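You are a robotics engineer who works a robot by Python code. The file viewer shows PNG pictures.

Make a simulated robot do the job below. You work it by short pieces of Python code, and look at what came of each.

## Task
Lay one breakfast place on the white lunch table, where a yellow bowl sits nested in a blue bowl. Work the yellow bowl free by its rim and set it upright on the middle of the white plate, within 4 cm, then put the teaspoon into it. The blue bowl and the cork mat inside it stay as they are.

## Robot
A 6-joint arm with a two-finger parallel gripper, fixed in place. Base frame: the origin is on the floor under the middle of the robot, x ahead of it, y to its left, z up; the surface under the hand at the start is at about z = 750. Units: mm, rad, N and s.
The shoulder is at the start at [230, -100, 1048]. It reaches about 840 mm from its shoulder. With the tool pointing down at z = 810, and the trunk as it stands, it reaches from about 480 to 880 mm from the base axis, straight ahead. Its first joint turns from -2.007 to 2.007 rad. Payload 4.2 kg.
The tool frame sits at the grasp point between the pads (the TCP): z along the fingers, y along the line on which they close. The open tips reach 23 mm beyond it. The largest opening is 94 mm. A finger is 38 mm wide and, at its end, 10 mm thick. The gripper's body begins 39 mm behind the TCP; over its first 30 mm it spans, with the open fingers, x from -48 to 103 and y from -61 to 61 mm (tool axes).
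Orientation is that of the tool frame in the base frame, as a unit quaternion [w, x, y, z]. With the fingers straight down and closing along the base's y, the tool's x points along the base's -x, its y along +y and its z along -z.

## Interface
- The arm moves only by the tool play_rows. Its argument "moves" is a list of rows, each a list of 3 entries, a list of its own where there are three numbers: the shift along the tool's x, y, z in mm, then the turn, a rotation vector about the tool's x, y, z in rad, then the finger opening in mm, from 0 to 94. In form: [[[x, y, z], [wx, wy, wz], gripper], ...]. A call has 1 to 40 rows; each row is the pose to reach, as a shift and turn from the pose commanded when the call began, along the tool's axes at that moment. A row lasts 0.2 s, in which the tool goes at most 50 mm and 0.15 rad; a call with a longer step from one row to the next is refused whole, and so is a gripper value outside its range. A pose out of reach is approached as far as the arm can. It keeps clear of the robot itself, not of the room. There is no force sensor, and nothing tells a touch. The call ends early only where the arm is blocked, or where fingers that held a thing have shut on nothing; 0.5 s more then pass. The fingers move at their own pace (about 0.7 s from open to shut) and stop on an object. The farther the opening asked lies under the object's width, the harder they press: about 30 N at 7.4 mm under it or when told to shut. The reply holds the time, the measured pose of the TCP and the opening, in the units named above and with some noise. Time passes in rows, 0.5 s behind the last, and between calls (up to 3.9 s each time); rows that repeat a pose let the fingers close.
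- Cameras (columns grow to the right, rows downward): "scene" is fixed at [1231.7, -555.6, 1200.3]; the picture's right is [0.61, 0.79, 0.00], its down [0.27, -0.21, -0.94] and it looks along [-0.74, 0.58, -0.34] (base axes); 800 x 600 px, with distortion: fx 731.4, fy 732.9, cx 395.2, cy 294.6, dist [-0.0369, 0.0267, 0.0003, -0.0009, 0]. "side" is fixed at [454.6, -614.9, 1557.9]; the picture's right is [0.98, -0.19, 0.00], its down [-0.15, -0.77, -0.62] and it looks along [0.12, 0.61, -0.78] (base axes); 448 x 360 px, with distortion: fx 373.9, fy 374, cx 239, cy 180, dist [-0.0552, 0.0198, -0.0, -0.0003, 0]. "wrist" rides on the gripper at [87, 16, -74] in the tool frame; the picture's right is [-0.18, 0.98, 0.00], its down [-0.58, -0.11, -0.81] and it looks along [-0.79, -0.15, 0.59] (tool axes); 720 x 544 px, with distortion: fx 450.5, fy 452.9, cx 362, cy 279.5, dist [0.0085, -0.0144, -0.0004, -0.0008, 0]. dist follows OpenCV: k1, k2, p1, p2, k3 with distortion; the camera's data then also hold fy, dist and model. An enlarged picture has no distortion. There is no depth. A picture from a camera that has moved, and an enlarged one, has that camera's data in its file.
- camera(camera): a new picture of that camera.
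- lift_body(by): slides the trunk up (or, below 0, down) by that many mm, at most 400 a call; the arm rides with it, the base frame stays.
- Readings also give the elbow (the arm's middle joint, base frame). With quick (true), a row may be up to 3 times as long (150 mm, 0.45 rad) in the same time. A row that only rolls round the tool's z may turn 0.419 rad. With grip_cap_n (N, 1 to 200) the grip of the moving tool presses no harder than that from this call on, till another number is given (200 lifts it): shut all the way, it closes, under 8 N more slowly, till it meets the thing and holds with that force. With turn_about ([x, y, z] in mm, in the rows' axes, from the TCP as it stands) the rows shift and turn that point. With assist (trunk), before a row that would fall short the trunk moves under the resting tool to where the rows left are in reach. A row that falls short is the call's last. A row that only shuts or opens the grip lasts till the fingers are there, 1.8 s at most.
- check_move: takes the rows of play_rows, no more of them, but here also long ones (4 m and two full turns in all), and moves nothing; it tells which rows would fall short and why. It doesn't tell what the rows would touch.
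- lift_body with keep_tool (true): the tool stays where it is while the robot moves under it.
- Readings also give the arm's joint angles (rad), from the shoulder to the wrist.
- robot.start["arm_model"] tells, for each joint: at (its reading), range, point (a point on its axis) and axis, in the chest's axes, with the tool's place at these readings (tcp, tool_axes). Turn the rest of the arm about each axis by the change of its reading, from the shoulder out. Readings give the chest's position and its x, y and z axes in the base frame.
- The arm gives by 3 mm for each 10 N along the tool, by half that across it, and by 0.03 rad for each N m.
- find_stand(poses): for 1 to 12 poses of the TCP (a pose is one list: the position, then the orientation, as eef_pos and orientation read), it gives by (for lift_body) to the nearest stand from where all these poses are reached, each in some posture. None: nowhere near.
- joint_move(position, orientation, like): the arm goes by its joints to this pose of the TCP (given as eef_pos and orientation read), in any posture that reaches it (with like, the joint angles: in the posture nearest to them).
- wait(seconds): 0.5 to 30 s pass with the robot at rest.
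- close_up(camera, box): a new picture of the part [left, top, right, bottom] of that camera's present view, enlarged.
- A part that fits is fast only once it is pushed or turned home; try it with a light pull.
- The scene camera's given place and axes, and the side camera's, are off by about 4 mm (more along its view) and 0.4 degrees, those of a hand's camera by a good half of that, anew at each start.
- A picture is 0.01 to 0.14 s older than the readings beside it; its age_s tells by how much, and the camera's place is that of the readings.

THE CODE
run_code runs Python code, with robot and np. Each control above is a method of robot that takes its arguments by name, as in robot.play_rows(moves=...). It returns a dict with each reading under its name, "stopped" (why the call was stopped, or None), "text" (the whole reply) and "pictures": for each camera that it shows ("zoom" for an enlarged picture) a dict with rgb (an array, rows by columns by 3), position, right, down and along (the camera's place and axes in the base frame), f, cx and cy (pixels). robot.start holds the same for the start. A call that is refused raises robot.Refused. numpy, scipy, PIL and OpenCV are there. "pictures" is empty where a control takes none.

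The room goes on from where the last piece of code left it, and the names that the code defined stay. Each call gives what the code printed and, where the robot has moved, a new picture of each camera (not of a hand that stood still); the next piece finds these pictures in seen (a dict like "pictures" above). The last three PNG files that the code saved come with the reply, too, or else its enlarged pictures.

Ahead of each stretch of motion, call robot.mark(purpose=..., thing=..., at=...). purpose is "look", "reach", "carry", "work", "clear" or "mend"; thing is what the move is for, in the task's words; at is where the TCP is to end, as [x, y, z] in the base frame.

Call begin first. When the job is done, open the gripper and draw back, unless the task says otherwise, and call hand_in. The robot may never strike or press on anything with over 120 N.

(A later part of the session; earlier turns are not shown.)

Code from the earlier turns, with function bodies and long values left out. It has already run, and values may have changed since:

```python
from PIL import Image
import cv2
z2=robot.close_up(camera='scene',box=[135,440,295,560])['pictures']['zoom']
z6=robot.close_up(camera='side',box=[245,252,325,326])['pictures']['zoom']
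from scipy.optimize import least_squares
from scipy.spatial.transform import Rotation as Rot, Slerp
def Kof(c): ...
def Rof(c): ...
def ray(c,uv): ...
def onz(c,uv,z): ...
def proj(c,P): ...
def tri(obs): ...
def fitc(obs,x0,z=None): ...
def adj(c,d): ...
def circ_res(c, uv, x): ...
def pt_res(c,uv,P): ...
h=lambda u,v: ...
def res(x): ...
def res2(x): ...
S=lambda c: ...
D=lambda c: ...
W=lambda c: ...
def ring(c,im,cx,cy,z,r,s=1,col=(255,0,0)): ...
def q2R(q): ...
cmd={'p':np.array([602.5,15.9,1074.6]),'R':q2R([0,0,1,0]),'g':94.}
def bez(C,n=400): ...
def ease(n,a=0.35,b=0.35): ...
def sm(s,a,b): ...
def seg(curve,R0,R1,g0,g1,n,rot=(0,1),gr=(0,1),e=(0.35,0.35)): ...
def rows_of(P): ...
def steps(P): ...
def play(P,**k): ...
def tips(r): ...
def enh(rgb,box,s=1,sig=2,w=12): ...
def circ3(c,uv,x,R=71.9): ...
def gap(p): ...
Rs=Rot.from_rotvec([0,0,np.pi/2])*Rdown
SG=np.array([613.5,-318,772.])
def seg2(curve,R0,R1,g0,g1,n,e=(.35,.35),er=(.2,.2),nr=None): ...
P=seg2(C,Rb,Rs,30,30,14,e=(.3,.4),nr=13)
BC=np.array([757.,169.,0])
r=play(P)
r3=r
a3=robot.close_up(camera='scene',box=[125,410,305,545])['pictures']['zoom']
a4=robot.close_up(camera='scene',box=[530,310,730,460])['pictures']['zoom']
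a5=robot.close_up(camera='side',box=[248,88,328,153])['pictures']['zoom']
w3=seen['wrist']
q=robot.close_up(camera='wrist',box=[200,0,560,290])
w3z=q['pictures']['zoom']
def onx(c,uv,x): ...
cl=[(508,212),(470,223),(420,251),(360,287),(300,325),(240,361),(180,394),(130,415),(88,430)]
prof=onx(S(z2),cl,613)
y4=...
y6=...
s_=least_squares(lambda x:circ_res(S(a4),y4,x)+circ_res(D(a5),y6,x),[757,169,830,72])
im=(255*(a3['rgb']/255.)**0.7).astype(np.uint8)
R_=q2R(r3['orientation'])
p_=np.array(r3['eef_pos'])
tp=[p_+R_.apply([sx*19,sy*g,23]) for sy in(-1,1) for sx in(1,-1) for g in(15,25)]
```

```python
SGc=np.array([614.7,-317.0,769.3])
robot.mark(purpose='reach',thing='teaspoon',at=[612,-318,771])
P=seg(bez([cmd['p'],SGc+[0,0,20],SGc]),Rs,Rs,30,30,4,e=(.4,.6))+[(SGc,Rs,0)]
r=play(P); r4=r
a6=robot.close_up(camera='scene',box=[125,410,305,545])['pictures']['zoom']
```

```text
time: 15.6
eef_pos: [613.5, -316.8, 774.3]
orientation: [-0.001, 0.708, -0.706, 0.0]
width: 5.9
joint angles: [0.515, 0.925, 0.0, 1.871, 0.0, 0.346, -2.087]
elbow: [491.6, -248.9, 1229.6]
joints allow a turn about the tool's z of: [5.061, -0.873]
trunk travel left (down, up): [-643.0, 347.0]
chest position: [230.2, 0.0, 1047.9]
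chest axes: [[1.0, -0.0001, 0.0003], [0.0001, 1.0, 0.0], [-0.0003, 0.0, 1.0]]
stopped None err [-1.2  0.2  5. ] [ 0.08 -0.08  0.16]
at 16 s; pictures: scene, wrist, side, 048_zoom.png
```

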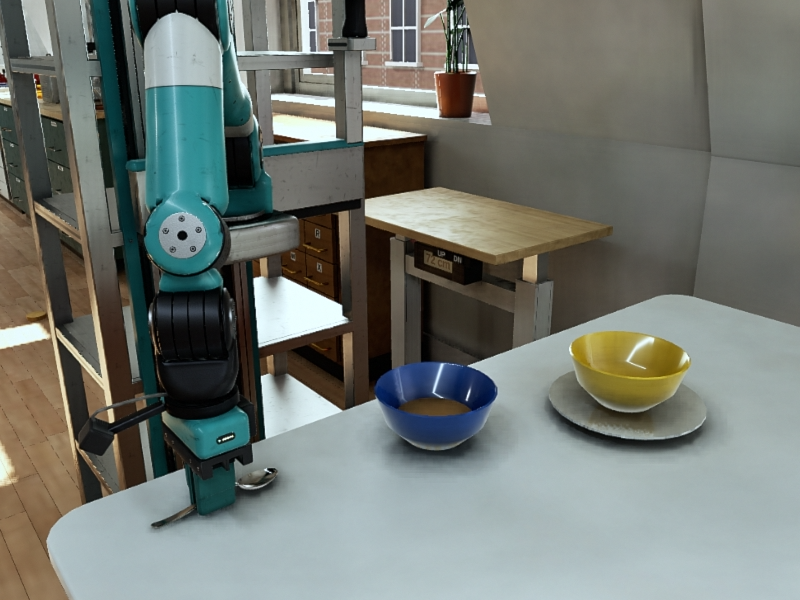

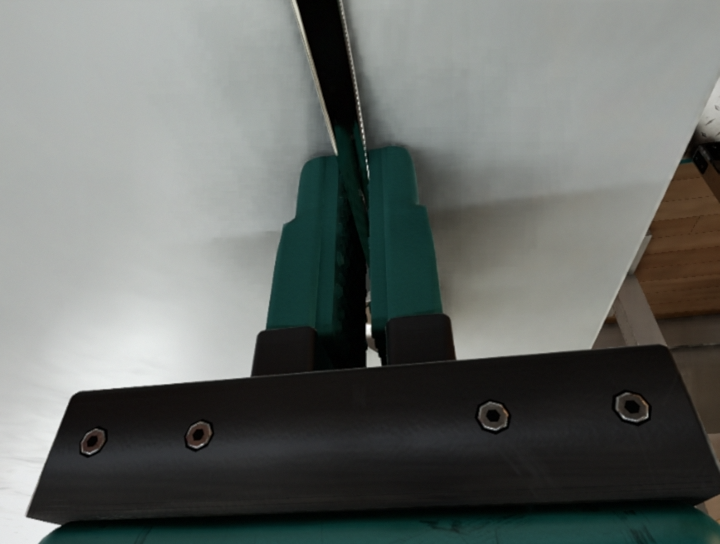

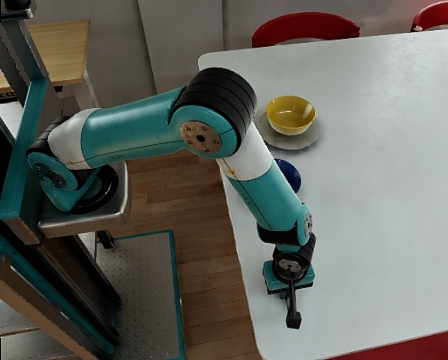

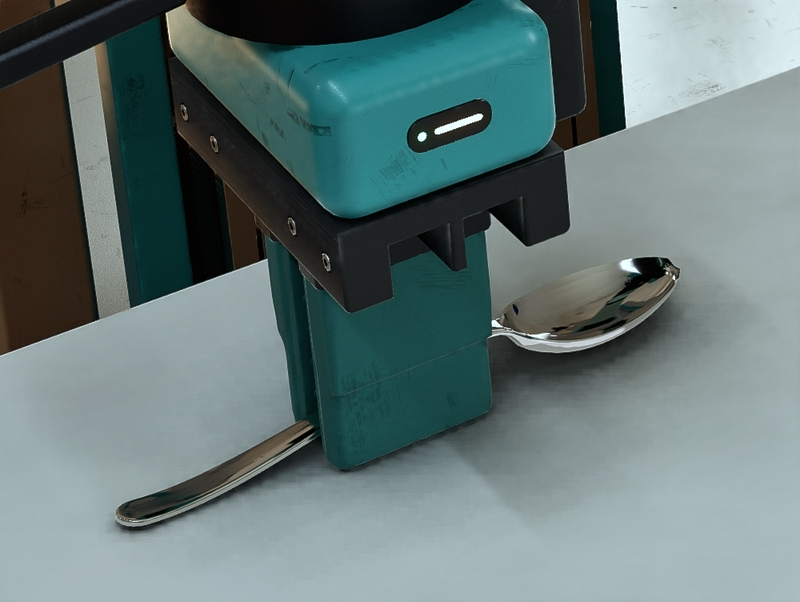

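```python
w4=seen['wrist']
BC=np.array([757.4,167.5,0])
Rz=Rot.from_rotvec([0,0,np.radians(42)]); Rp=Rz*Rot.from_rotvec([np.radians(-33.5),0,0])*Rs
hd=Rz.apply([0,1,0]); PL=BC-21*hd+[0,0,828]; PP=PL+[0,0,32]
p0=cmd['p']
C=bez([p0,p0+[0,0,110],p0+[10,30,165],(p0+PP)/2*[1,1,0]+[0,0,925],PP+[-5,-10,105],PP+[0,0,65],PP])
P0=seg(C,Rs,Rs,0,0,18,e=(.35,.42))
sl=Slerp([0,1],Rot.concatenate([Rs,Rp])); tt=np.r_[0,0,ease(13,.3,.3),1,1,1]
P=[(p,sl(min(1.,float(t))),0) for (p,_,_),t in zip(P0,tt)]
spo=np.array([(s_,0,23-h_) for s_,h_ in[(-73,10),(-68,6.5),(-60,2.5),(-47,0),(-19,0),(19,0),(46,0),(66,0)]])
for p,R,_ in P:
    q=p+R.apply(spo); print(p,'low',q[:,2].min().round(),'r yellow',np.hypot(*(q[0,:2]-BC[:2])).round(),'r blue',np.hypot(*(q[0,:2]-[650,-51])).round())
print(steps(P))
ck=robot.check_move(moves=rows_of(P+[(PL,Rp,0)])); print(ck['text'])
```

```text
[ 614.71 -316.96  775.29] low 752.0 r yellow 435.0 r blue 196.0
[ 614.96 -316.23  792.78] low 770.0 r yellow 435.0 r blue 195.0
[ 616.38 -311.98  820.3 ] low 797.0 r yellow 431.0 r blue 191.0
[ 621.35 -297.07  853.14] low 828.0 r yellow 416.0 r blue 177.0
[ 631.56 -266.41  881.2 ] low 854.0 r yellow 387.0 r blue 147.0
[ 645.04 -225.9   900.23] low 871.0 r yellow 347.0 r blue 107.0
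[ 659.61 -182.07  912.77] low 881.0 r yellow 305.0 r blue 64.0
[ 674.47 -137.36  921.36] low 886.0 r yellow 262.0 r blue 23.0
[689.46 -92.27 927.35] low 889.0 r yellow 219.0 r blue 25.0
[704.52 -46.98 931.31] low 890.0 r yellow 177.0 r blue 67.0
[719.61  -1.64 933.28] low 889.0 r yellow 135.0 r blue 109.0
[734.37  42.6  932.82] low 886.0 r yellow 95.0 r blue 151.0
[748.11  83.65 928.94] low 880.0 r yellow 59.0 r blue 190.0
[760.  118.9 919.6] low 869.0 r yellow 34.0 r blue 224.0
[768.26 143.04 901.4 ] low 850.0 r yellow 29.0 r blue 248.0
[771.07 150.91 879.49] low 828.0 r yellow 32.0 r blue 256.0
[771.44 151.86 864.91] low 814.0 r yellow 33.0 r blue 257.0
[771.45 151.89 860.  ] low 809.0 r yellow 33.0 r blue 257.0
(np.float64(47.89347751568874), 0.09141963301015975)
every row is in reach
at 16 s; pictures: scene, wrist, side
```

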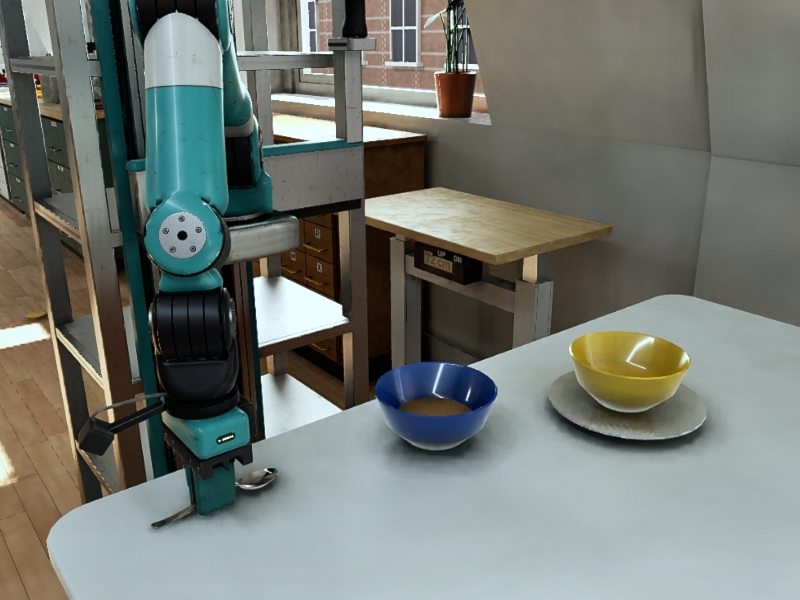

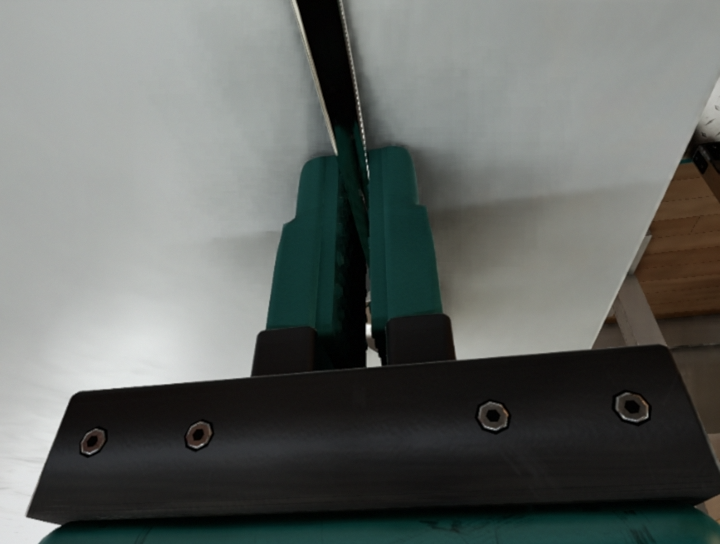

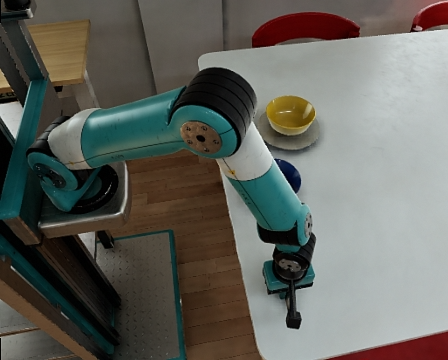

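```python
robot.mark(purpose='carry',thing='teaspoon',at=PL.tolist())
r=play(seg(bez([p0,p0+[0,0,36]]),Rs,Rs,0,0,3,e=(.6,.2))); r5=r
a7=robot.close_up(camera='scene',box=[125,410,305,545])['pictures']['zoom']
```

```text
time: 16.7
eef_pos: [613.4, -316.6, 807.8]
orientation: [-0.002, 0.708, -0.706, 0.001]
width: 5.8
joint angles: [0.515, 0.838, 0.0, 1.897, 0.0, 0.403, -2.086]
elbow: [476.6, -240.3, 1257.4]
joints allow a turn about the tool's z of: [5.061, -0.873]
trunk travel left (down, up): [-643.0, 347.0]
chest position: [230.6, -0.1, 1047.8]
chest axes: [[1.0, 0.0, -0.0001], [0.0, 1.0, 0.0001], [0.0001, -0.0001, 1.0]]
stopped None err [-1.3  0.4  2.5] [ 0.08 -0.24  0.16]
at 17 s; pictures: scene, wrist, side, 053_zoom.png
```

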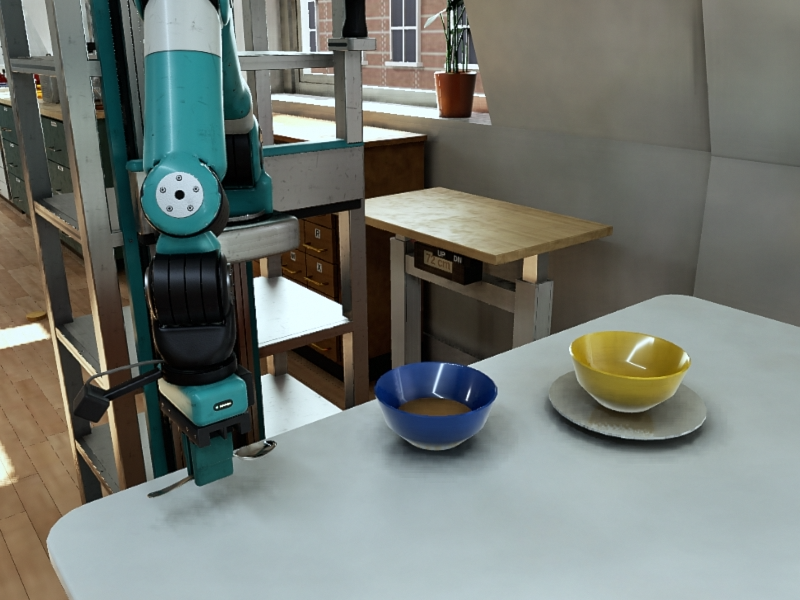

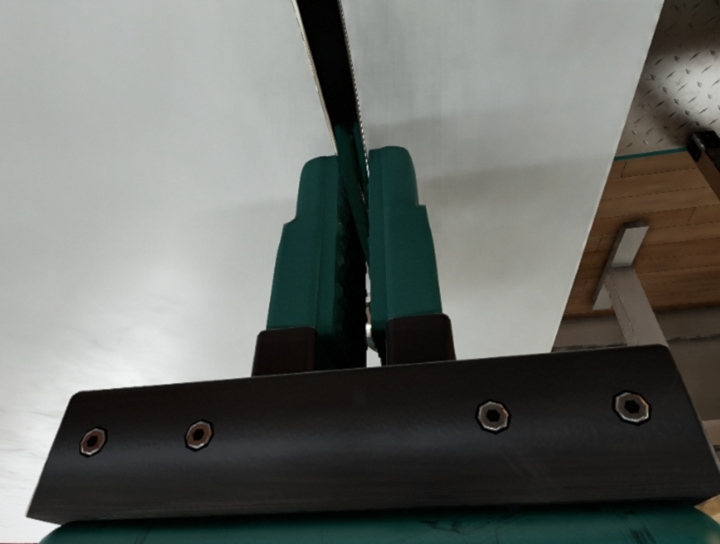

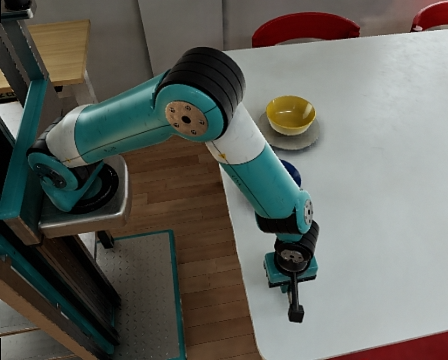

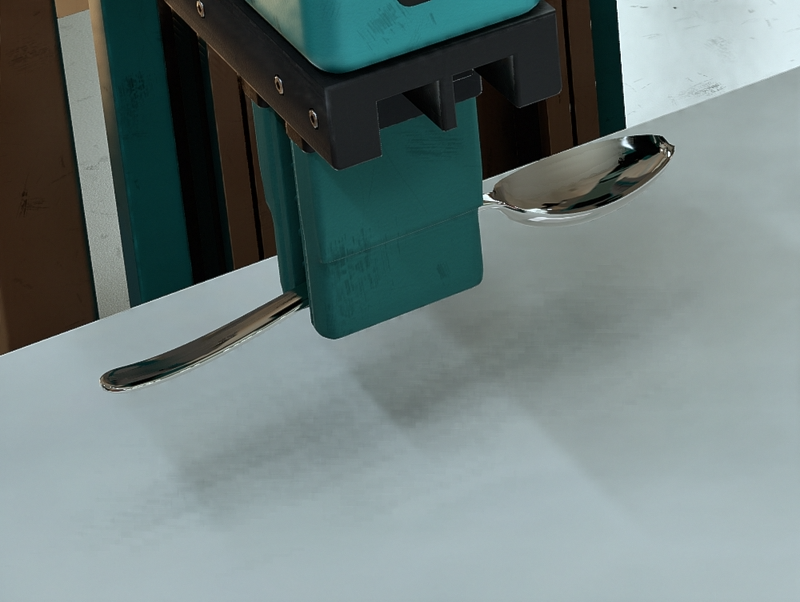

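```python
w5=seen['wrist']
print('in hand',q2R(r5['orientation']).inv().apply(onx(S(a7),[(673,146),(101,380)],613.4)-r5['eef_pos']))
p0=cmd['p']
C=bez([p0,p0+[0,5,60],p0+[15,50,110],(p0+PP)/2*[1,1,0]+[0,0,920],PP+[-8,-20,95],PP+[0,0,60],PP])
P=seg2(C,Rs,Rp,0,0,17,e=(.33,.45),er=(.35,.3),nr=14)
print(steps(P))
for p,R,_ in P:
    q=p+R.apply(spo); rb=np.hypot(*(q[:,:2]-[650,-51]).T); ry=np.hypot(*(q[:,:2]-BC[:2]).T)
    assert not np.any((rb<100)&(q[:,2]<845)) and not np.any((abs(ry-70)<25)&(q[:,2]<845)),(p,q)
robot.mark(purpose='carry',thing='teaspoon',at=PL.tolist())
r=play(P); r6=r
a8=robot.close_up(camera='scene',box=[550,290,720,420])['pictures']['zoom']
a9=robot.close_up(camera='side',box=[250,78,330,143])['pictures']['zoom']
```

```text
in hand [[-74.31  -0.14  16.84]
 [ 66.     0.28  22.42]]
(np.float64(47.121534701015065), 0.0869089764686323)
time: 20.6
eef_pos: [774.3, 152.0, 859.5]
orientation: [0.117, 0.875, -0.39, 0.263]
width: 5.8
joint angles: [-0.688, 1.124, 0.0, 1.147, 0.78, 0.67, -2.176]
elbow: [485.8, 112.5, 1163.4]
joints allow a turn about the tool's z of: [5.061, -0.698]
trunk travel left (down, up): [-643.0, 347.0]
chest position: [230.6, 0.0, 1047.8]
chest axes: [[1.0, 0.0001, -0.0001], [-0.0001, 1.0, 0.0], [0.0001, 0.0, 1.0]]
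stopped None err [ 2.85  0.11 -0.5 ] [ 0.05  0.02 -0.04]
at 21 s; pictures: scene, wrist, side, 056_zoom.png, 057_zoom.png
```

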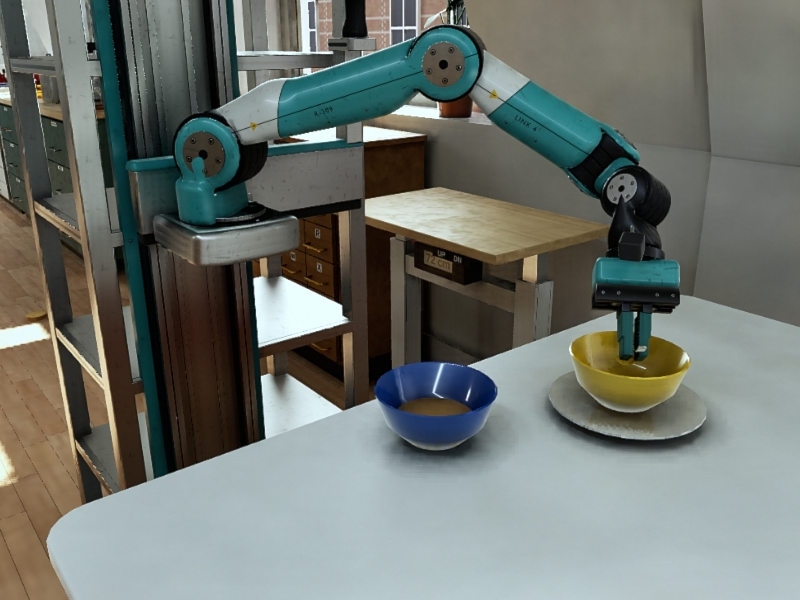

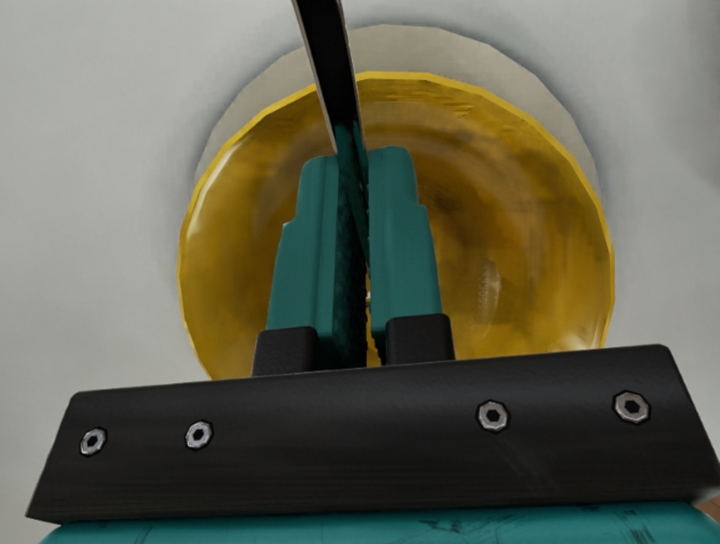

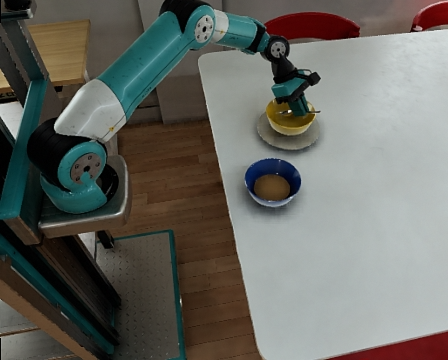

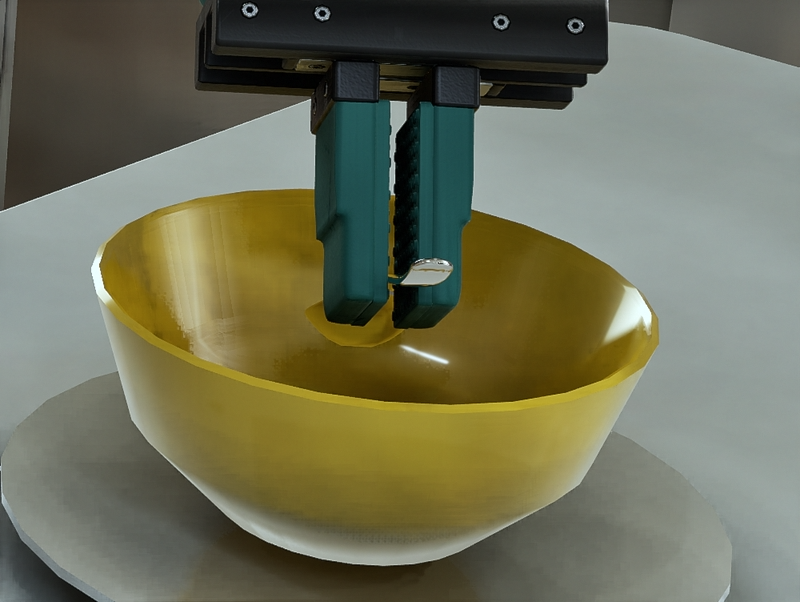

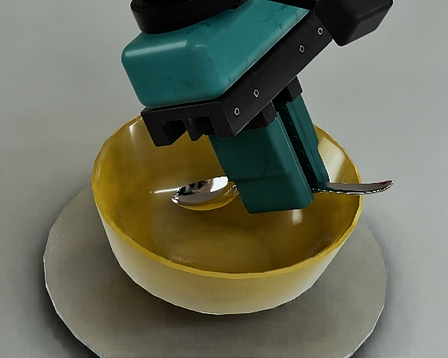

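```python
w6=seen['wrist']
end,e_=tri([(S(a8),(433,261)),(D(a9),(392,182))]); print('end',end,e_)
yw6=[(212,380),(187,328),(177,272),(183,220),(200,175),(228,140),(267,108),(313,84),(368,71),(425,72),(483,88),(530,115),(572,155),(600,203),(614,258),(614,310)]
s_=least_squares(lambda x:circ_res(W(w6),yw6,np.r_[x,71.9]),[757,167,831]); print('rim by wrist',s_.x,np.abs(s_.fun).max())
R6=q2R(r6['orientation']);p6=np.array(r6['eef_pos'])
print('model end',p6+R6.apply([66,0,22.4]),'tip',p6+R6.apply([-74.3,0,16.5]))
n_=R6.apply([0,1,0]); c=D(a9); d=ray(c,(172,198))[0]; tip=c['position']+d*((end-c['position'])@n_)/(d@n_); print('tip seen',tip)
loc=lambda q:np.array([-(q-BC)@hd,(q-BC)@n_,q[2]])
print('tip',loc(tip),'end',loc(end),'tcp',loc(p6),'model end',loc(p6+R6.apply([66,0,22.4])),'model tip',loc(p6+R6.apply([-74.3,0,16.5])),'rim w',loc(s_.x))
```

```text
end [817.2  101.04 879.01] [0.6, 0.6]
rim by wrist [755.81 169.85 828.08] 0.7233326596108085
model end [819.37 101.86 877.19] tip [738.95 191.35 804.78]
tip seen [735.9  191.51 803.98]
tip [-32.23  -0.38 803.98] end [ 89.41  -0.38 879.01] tcp [ 22.83  -2.54 859.5 ] model end [ 90.24  -2.54 877.19] model tip [-30.07  -2.54 804.78] rim w [ -2.81  -0.71 828.08]
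at 21 s; pictures: none, as the robot has not moved
```

```python
Rp2=Rz*Rot.from_rotvec([np.radians(-32),0,0])*Rs
PL=cmd['p']+[0,0,-29.3]-0.5*hd+1.0*n_
robot.mark(purpose='carry',thing='teaspoon',at=PL.tolist())
r=play(seg(bez([cmd['p'],PL]),Rp,Rp2,0,0,4,e=(.35,.65))); r7=r
a8=robot.close_up(camera='scene',box=[550,290,720,420])['pictures']['zoom']
a9=robot.close_up(camera='side',box=[250,78,330,143])['pictures']['zoom']
```

```text
time: 21.6
eef_pos: [771.0, 152.1, 829.7]
orientation: [0.113, 0.878, -0.392, 0.251]
width: 5.8
joint angles: [-0.679, 1.166, 0.0, 1.15, 0.724, 0.649, -2.124]
elbow: [491.7, 111.9, 1153.0]
joints allow a turn about the tool's z of: [5.061, -0.873]
trunk travel left (down, up): [-643.0, 347.0]
chest position: [230.6, 0.0, 1047.8]
chest axes: [[1.0, 0.0, -0.0001], [0.0, 1.0, 0.0], [0.0001, 0.0, 1.0]]
stopped None err [-0.04  1.25 -1.  ] [-0.03  0.1  -0.15]
at 22 s; pictures: scene, wrist, side, 060_zoom.png, 061_zoom.png
```

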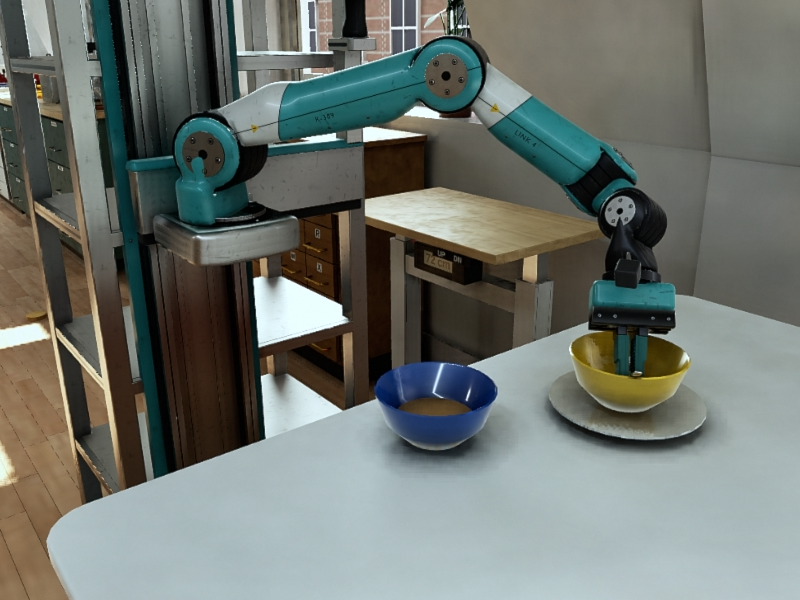

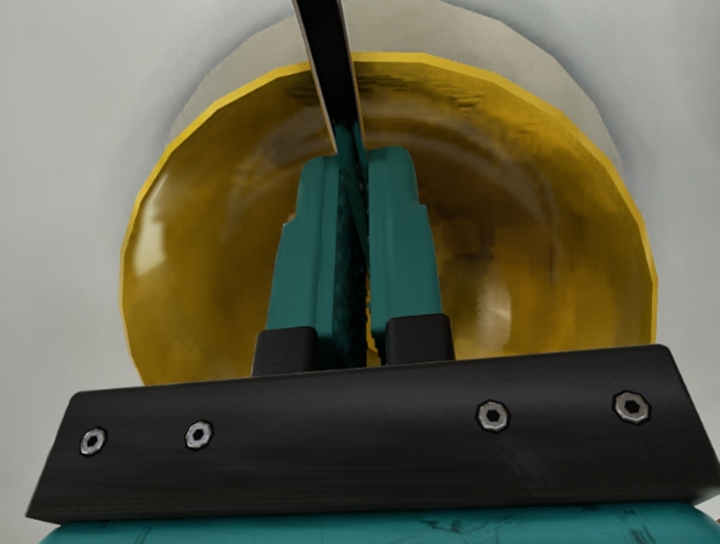

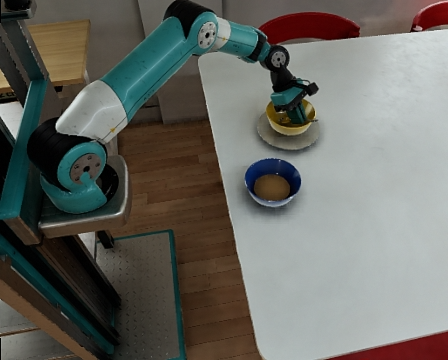

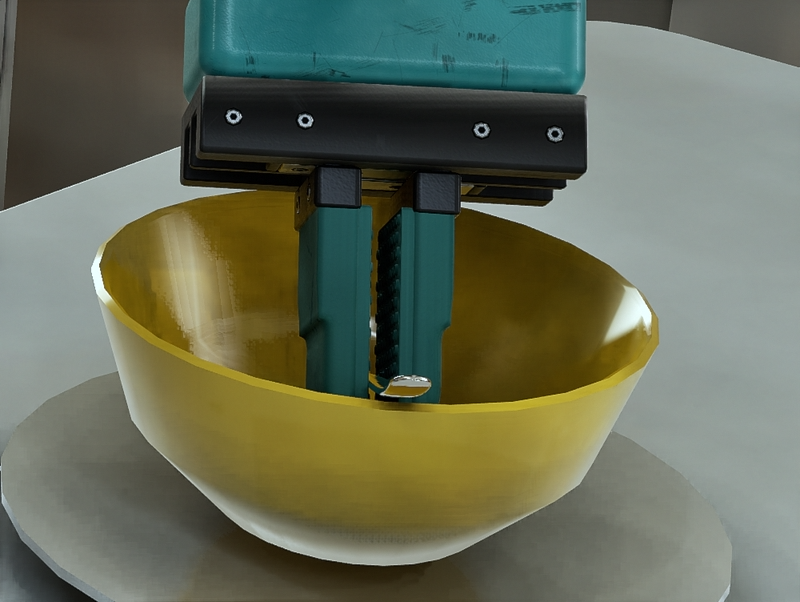

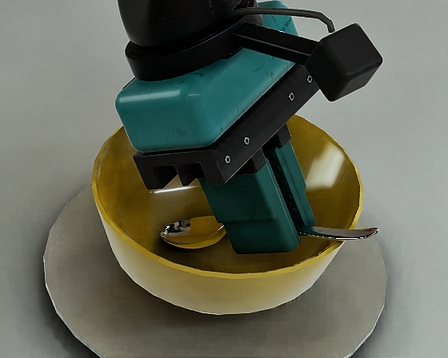

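```python
F=PL+np.array([-55,-5,135])
C=bez([PL,PL+[0,0,70]+12*hd,F])
P=[(PL,Rp2,24)]+seg(C,Rp2,Rp2,24,80,7,gr=(.35,1),e=(.5,.4))
print(steps(P)); ck=robot.check_move(moves=rows_of(P)); print(ck['text'])
if 'every row' in ck['text']:
    robot.mark(purpose='clear',thing='teaspoon',at=F.tolist())
    r=play(P)
    b1_=robot.close_up(camera='scene',box=[530,310,730,460])['pictures']['zoom']
    b2_=robot.close_up(camera='side',box=[248,88,328,153])['pictures']['zoom']
    b3_=robot.close_up(camera='scene',box=[360,325,520,465])['pictures']['zoom']
```

```text
(np.float64(31.27818503176949), 2.327375768669318e-16)
every row is in reach
time: 23.8
eef_pos: [715.6, 143.4, 965.8]
orientation: [0.111, 0.879, -0.389, 0.252]
width: 79.5
joint angles: [-0.74, 0.796, 0.0, 1.445, 0.791, 0.73, -2.159]
elbow: [432.4, 84.2, 1262.5]
joints allow a turn about the tool's z of: [5.061, -0.698]
trunk travel left (down, up): [-643.0, 347.0]
chest position: [230.6, 0.0, 1047.8]
chest axes: [[1.0, 0.0, -0.0001], [0.0, 1.0, 0.0], [0.0001, 0.0, 1.0]]
stopped None err [-0.44 -2.45  0.1 ] [ 0.06 -0.02  0.27]
at 24 s; pictures: scene, wrist, side, 065_zoom.png, 066_zoom.png, 067_zoom.png
```

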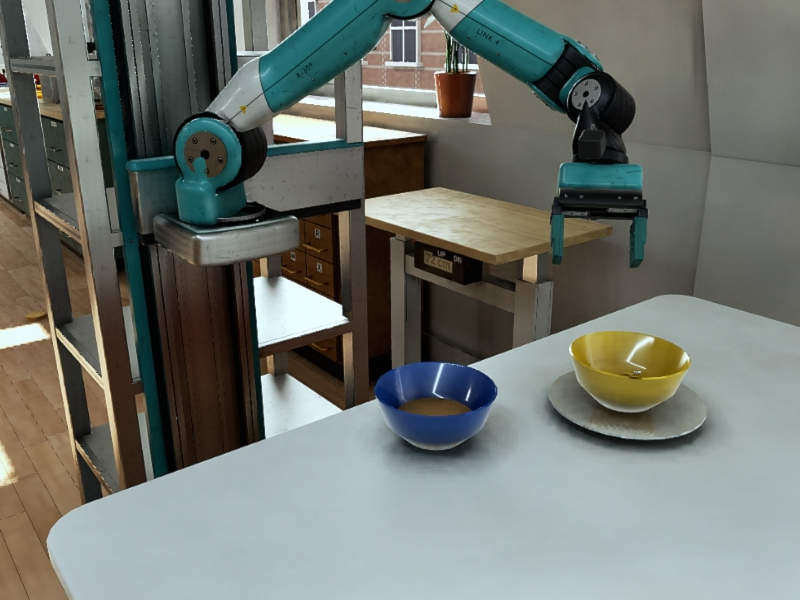

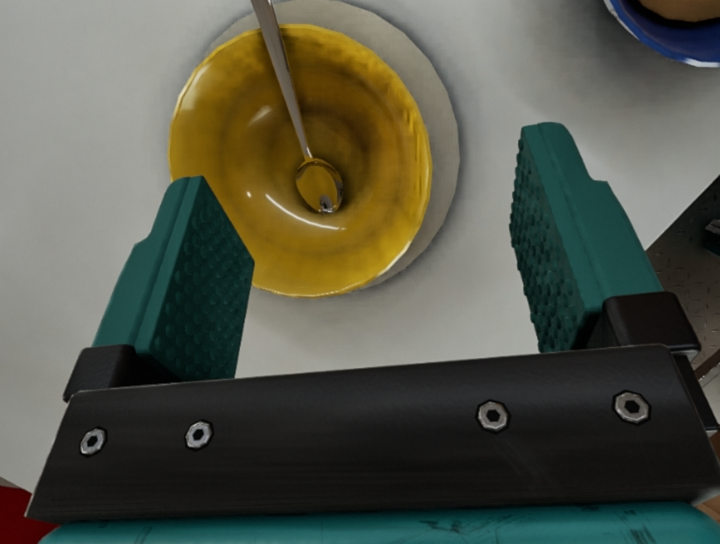

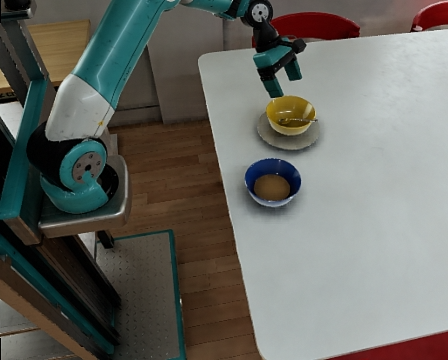

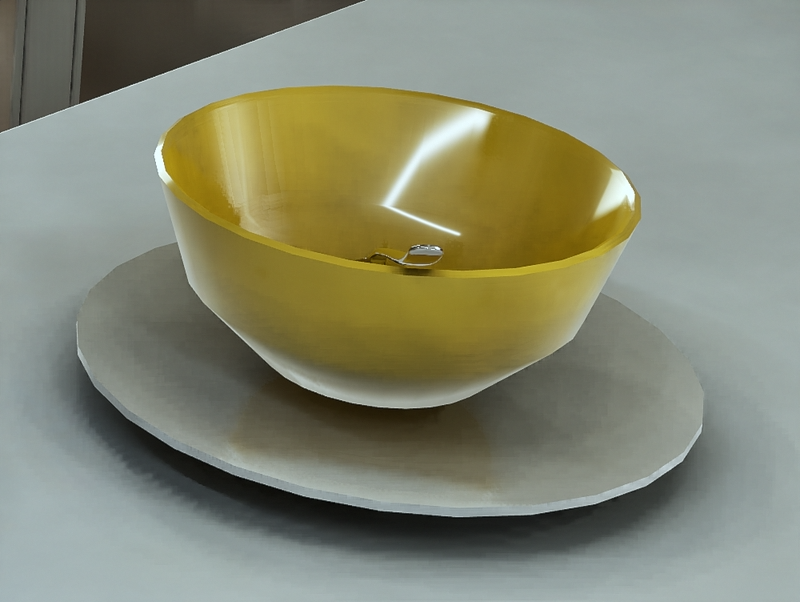

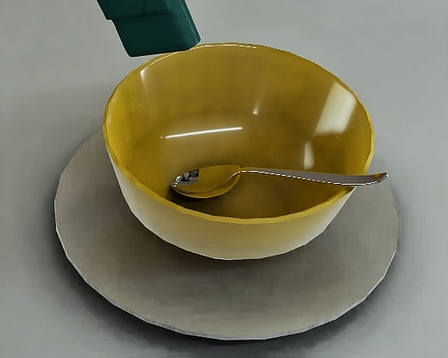

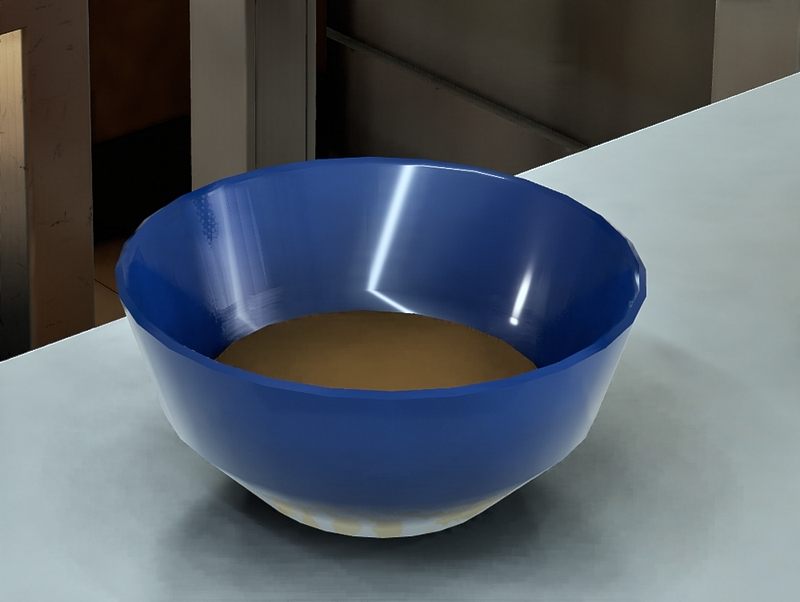

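Request:
hand_in()

```text
Handed in.
```

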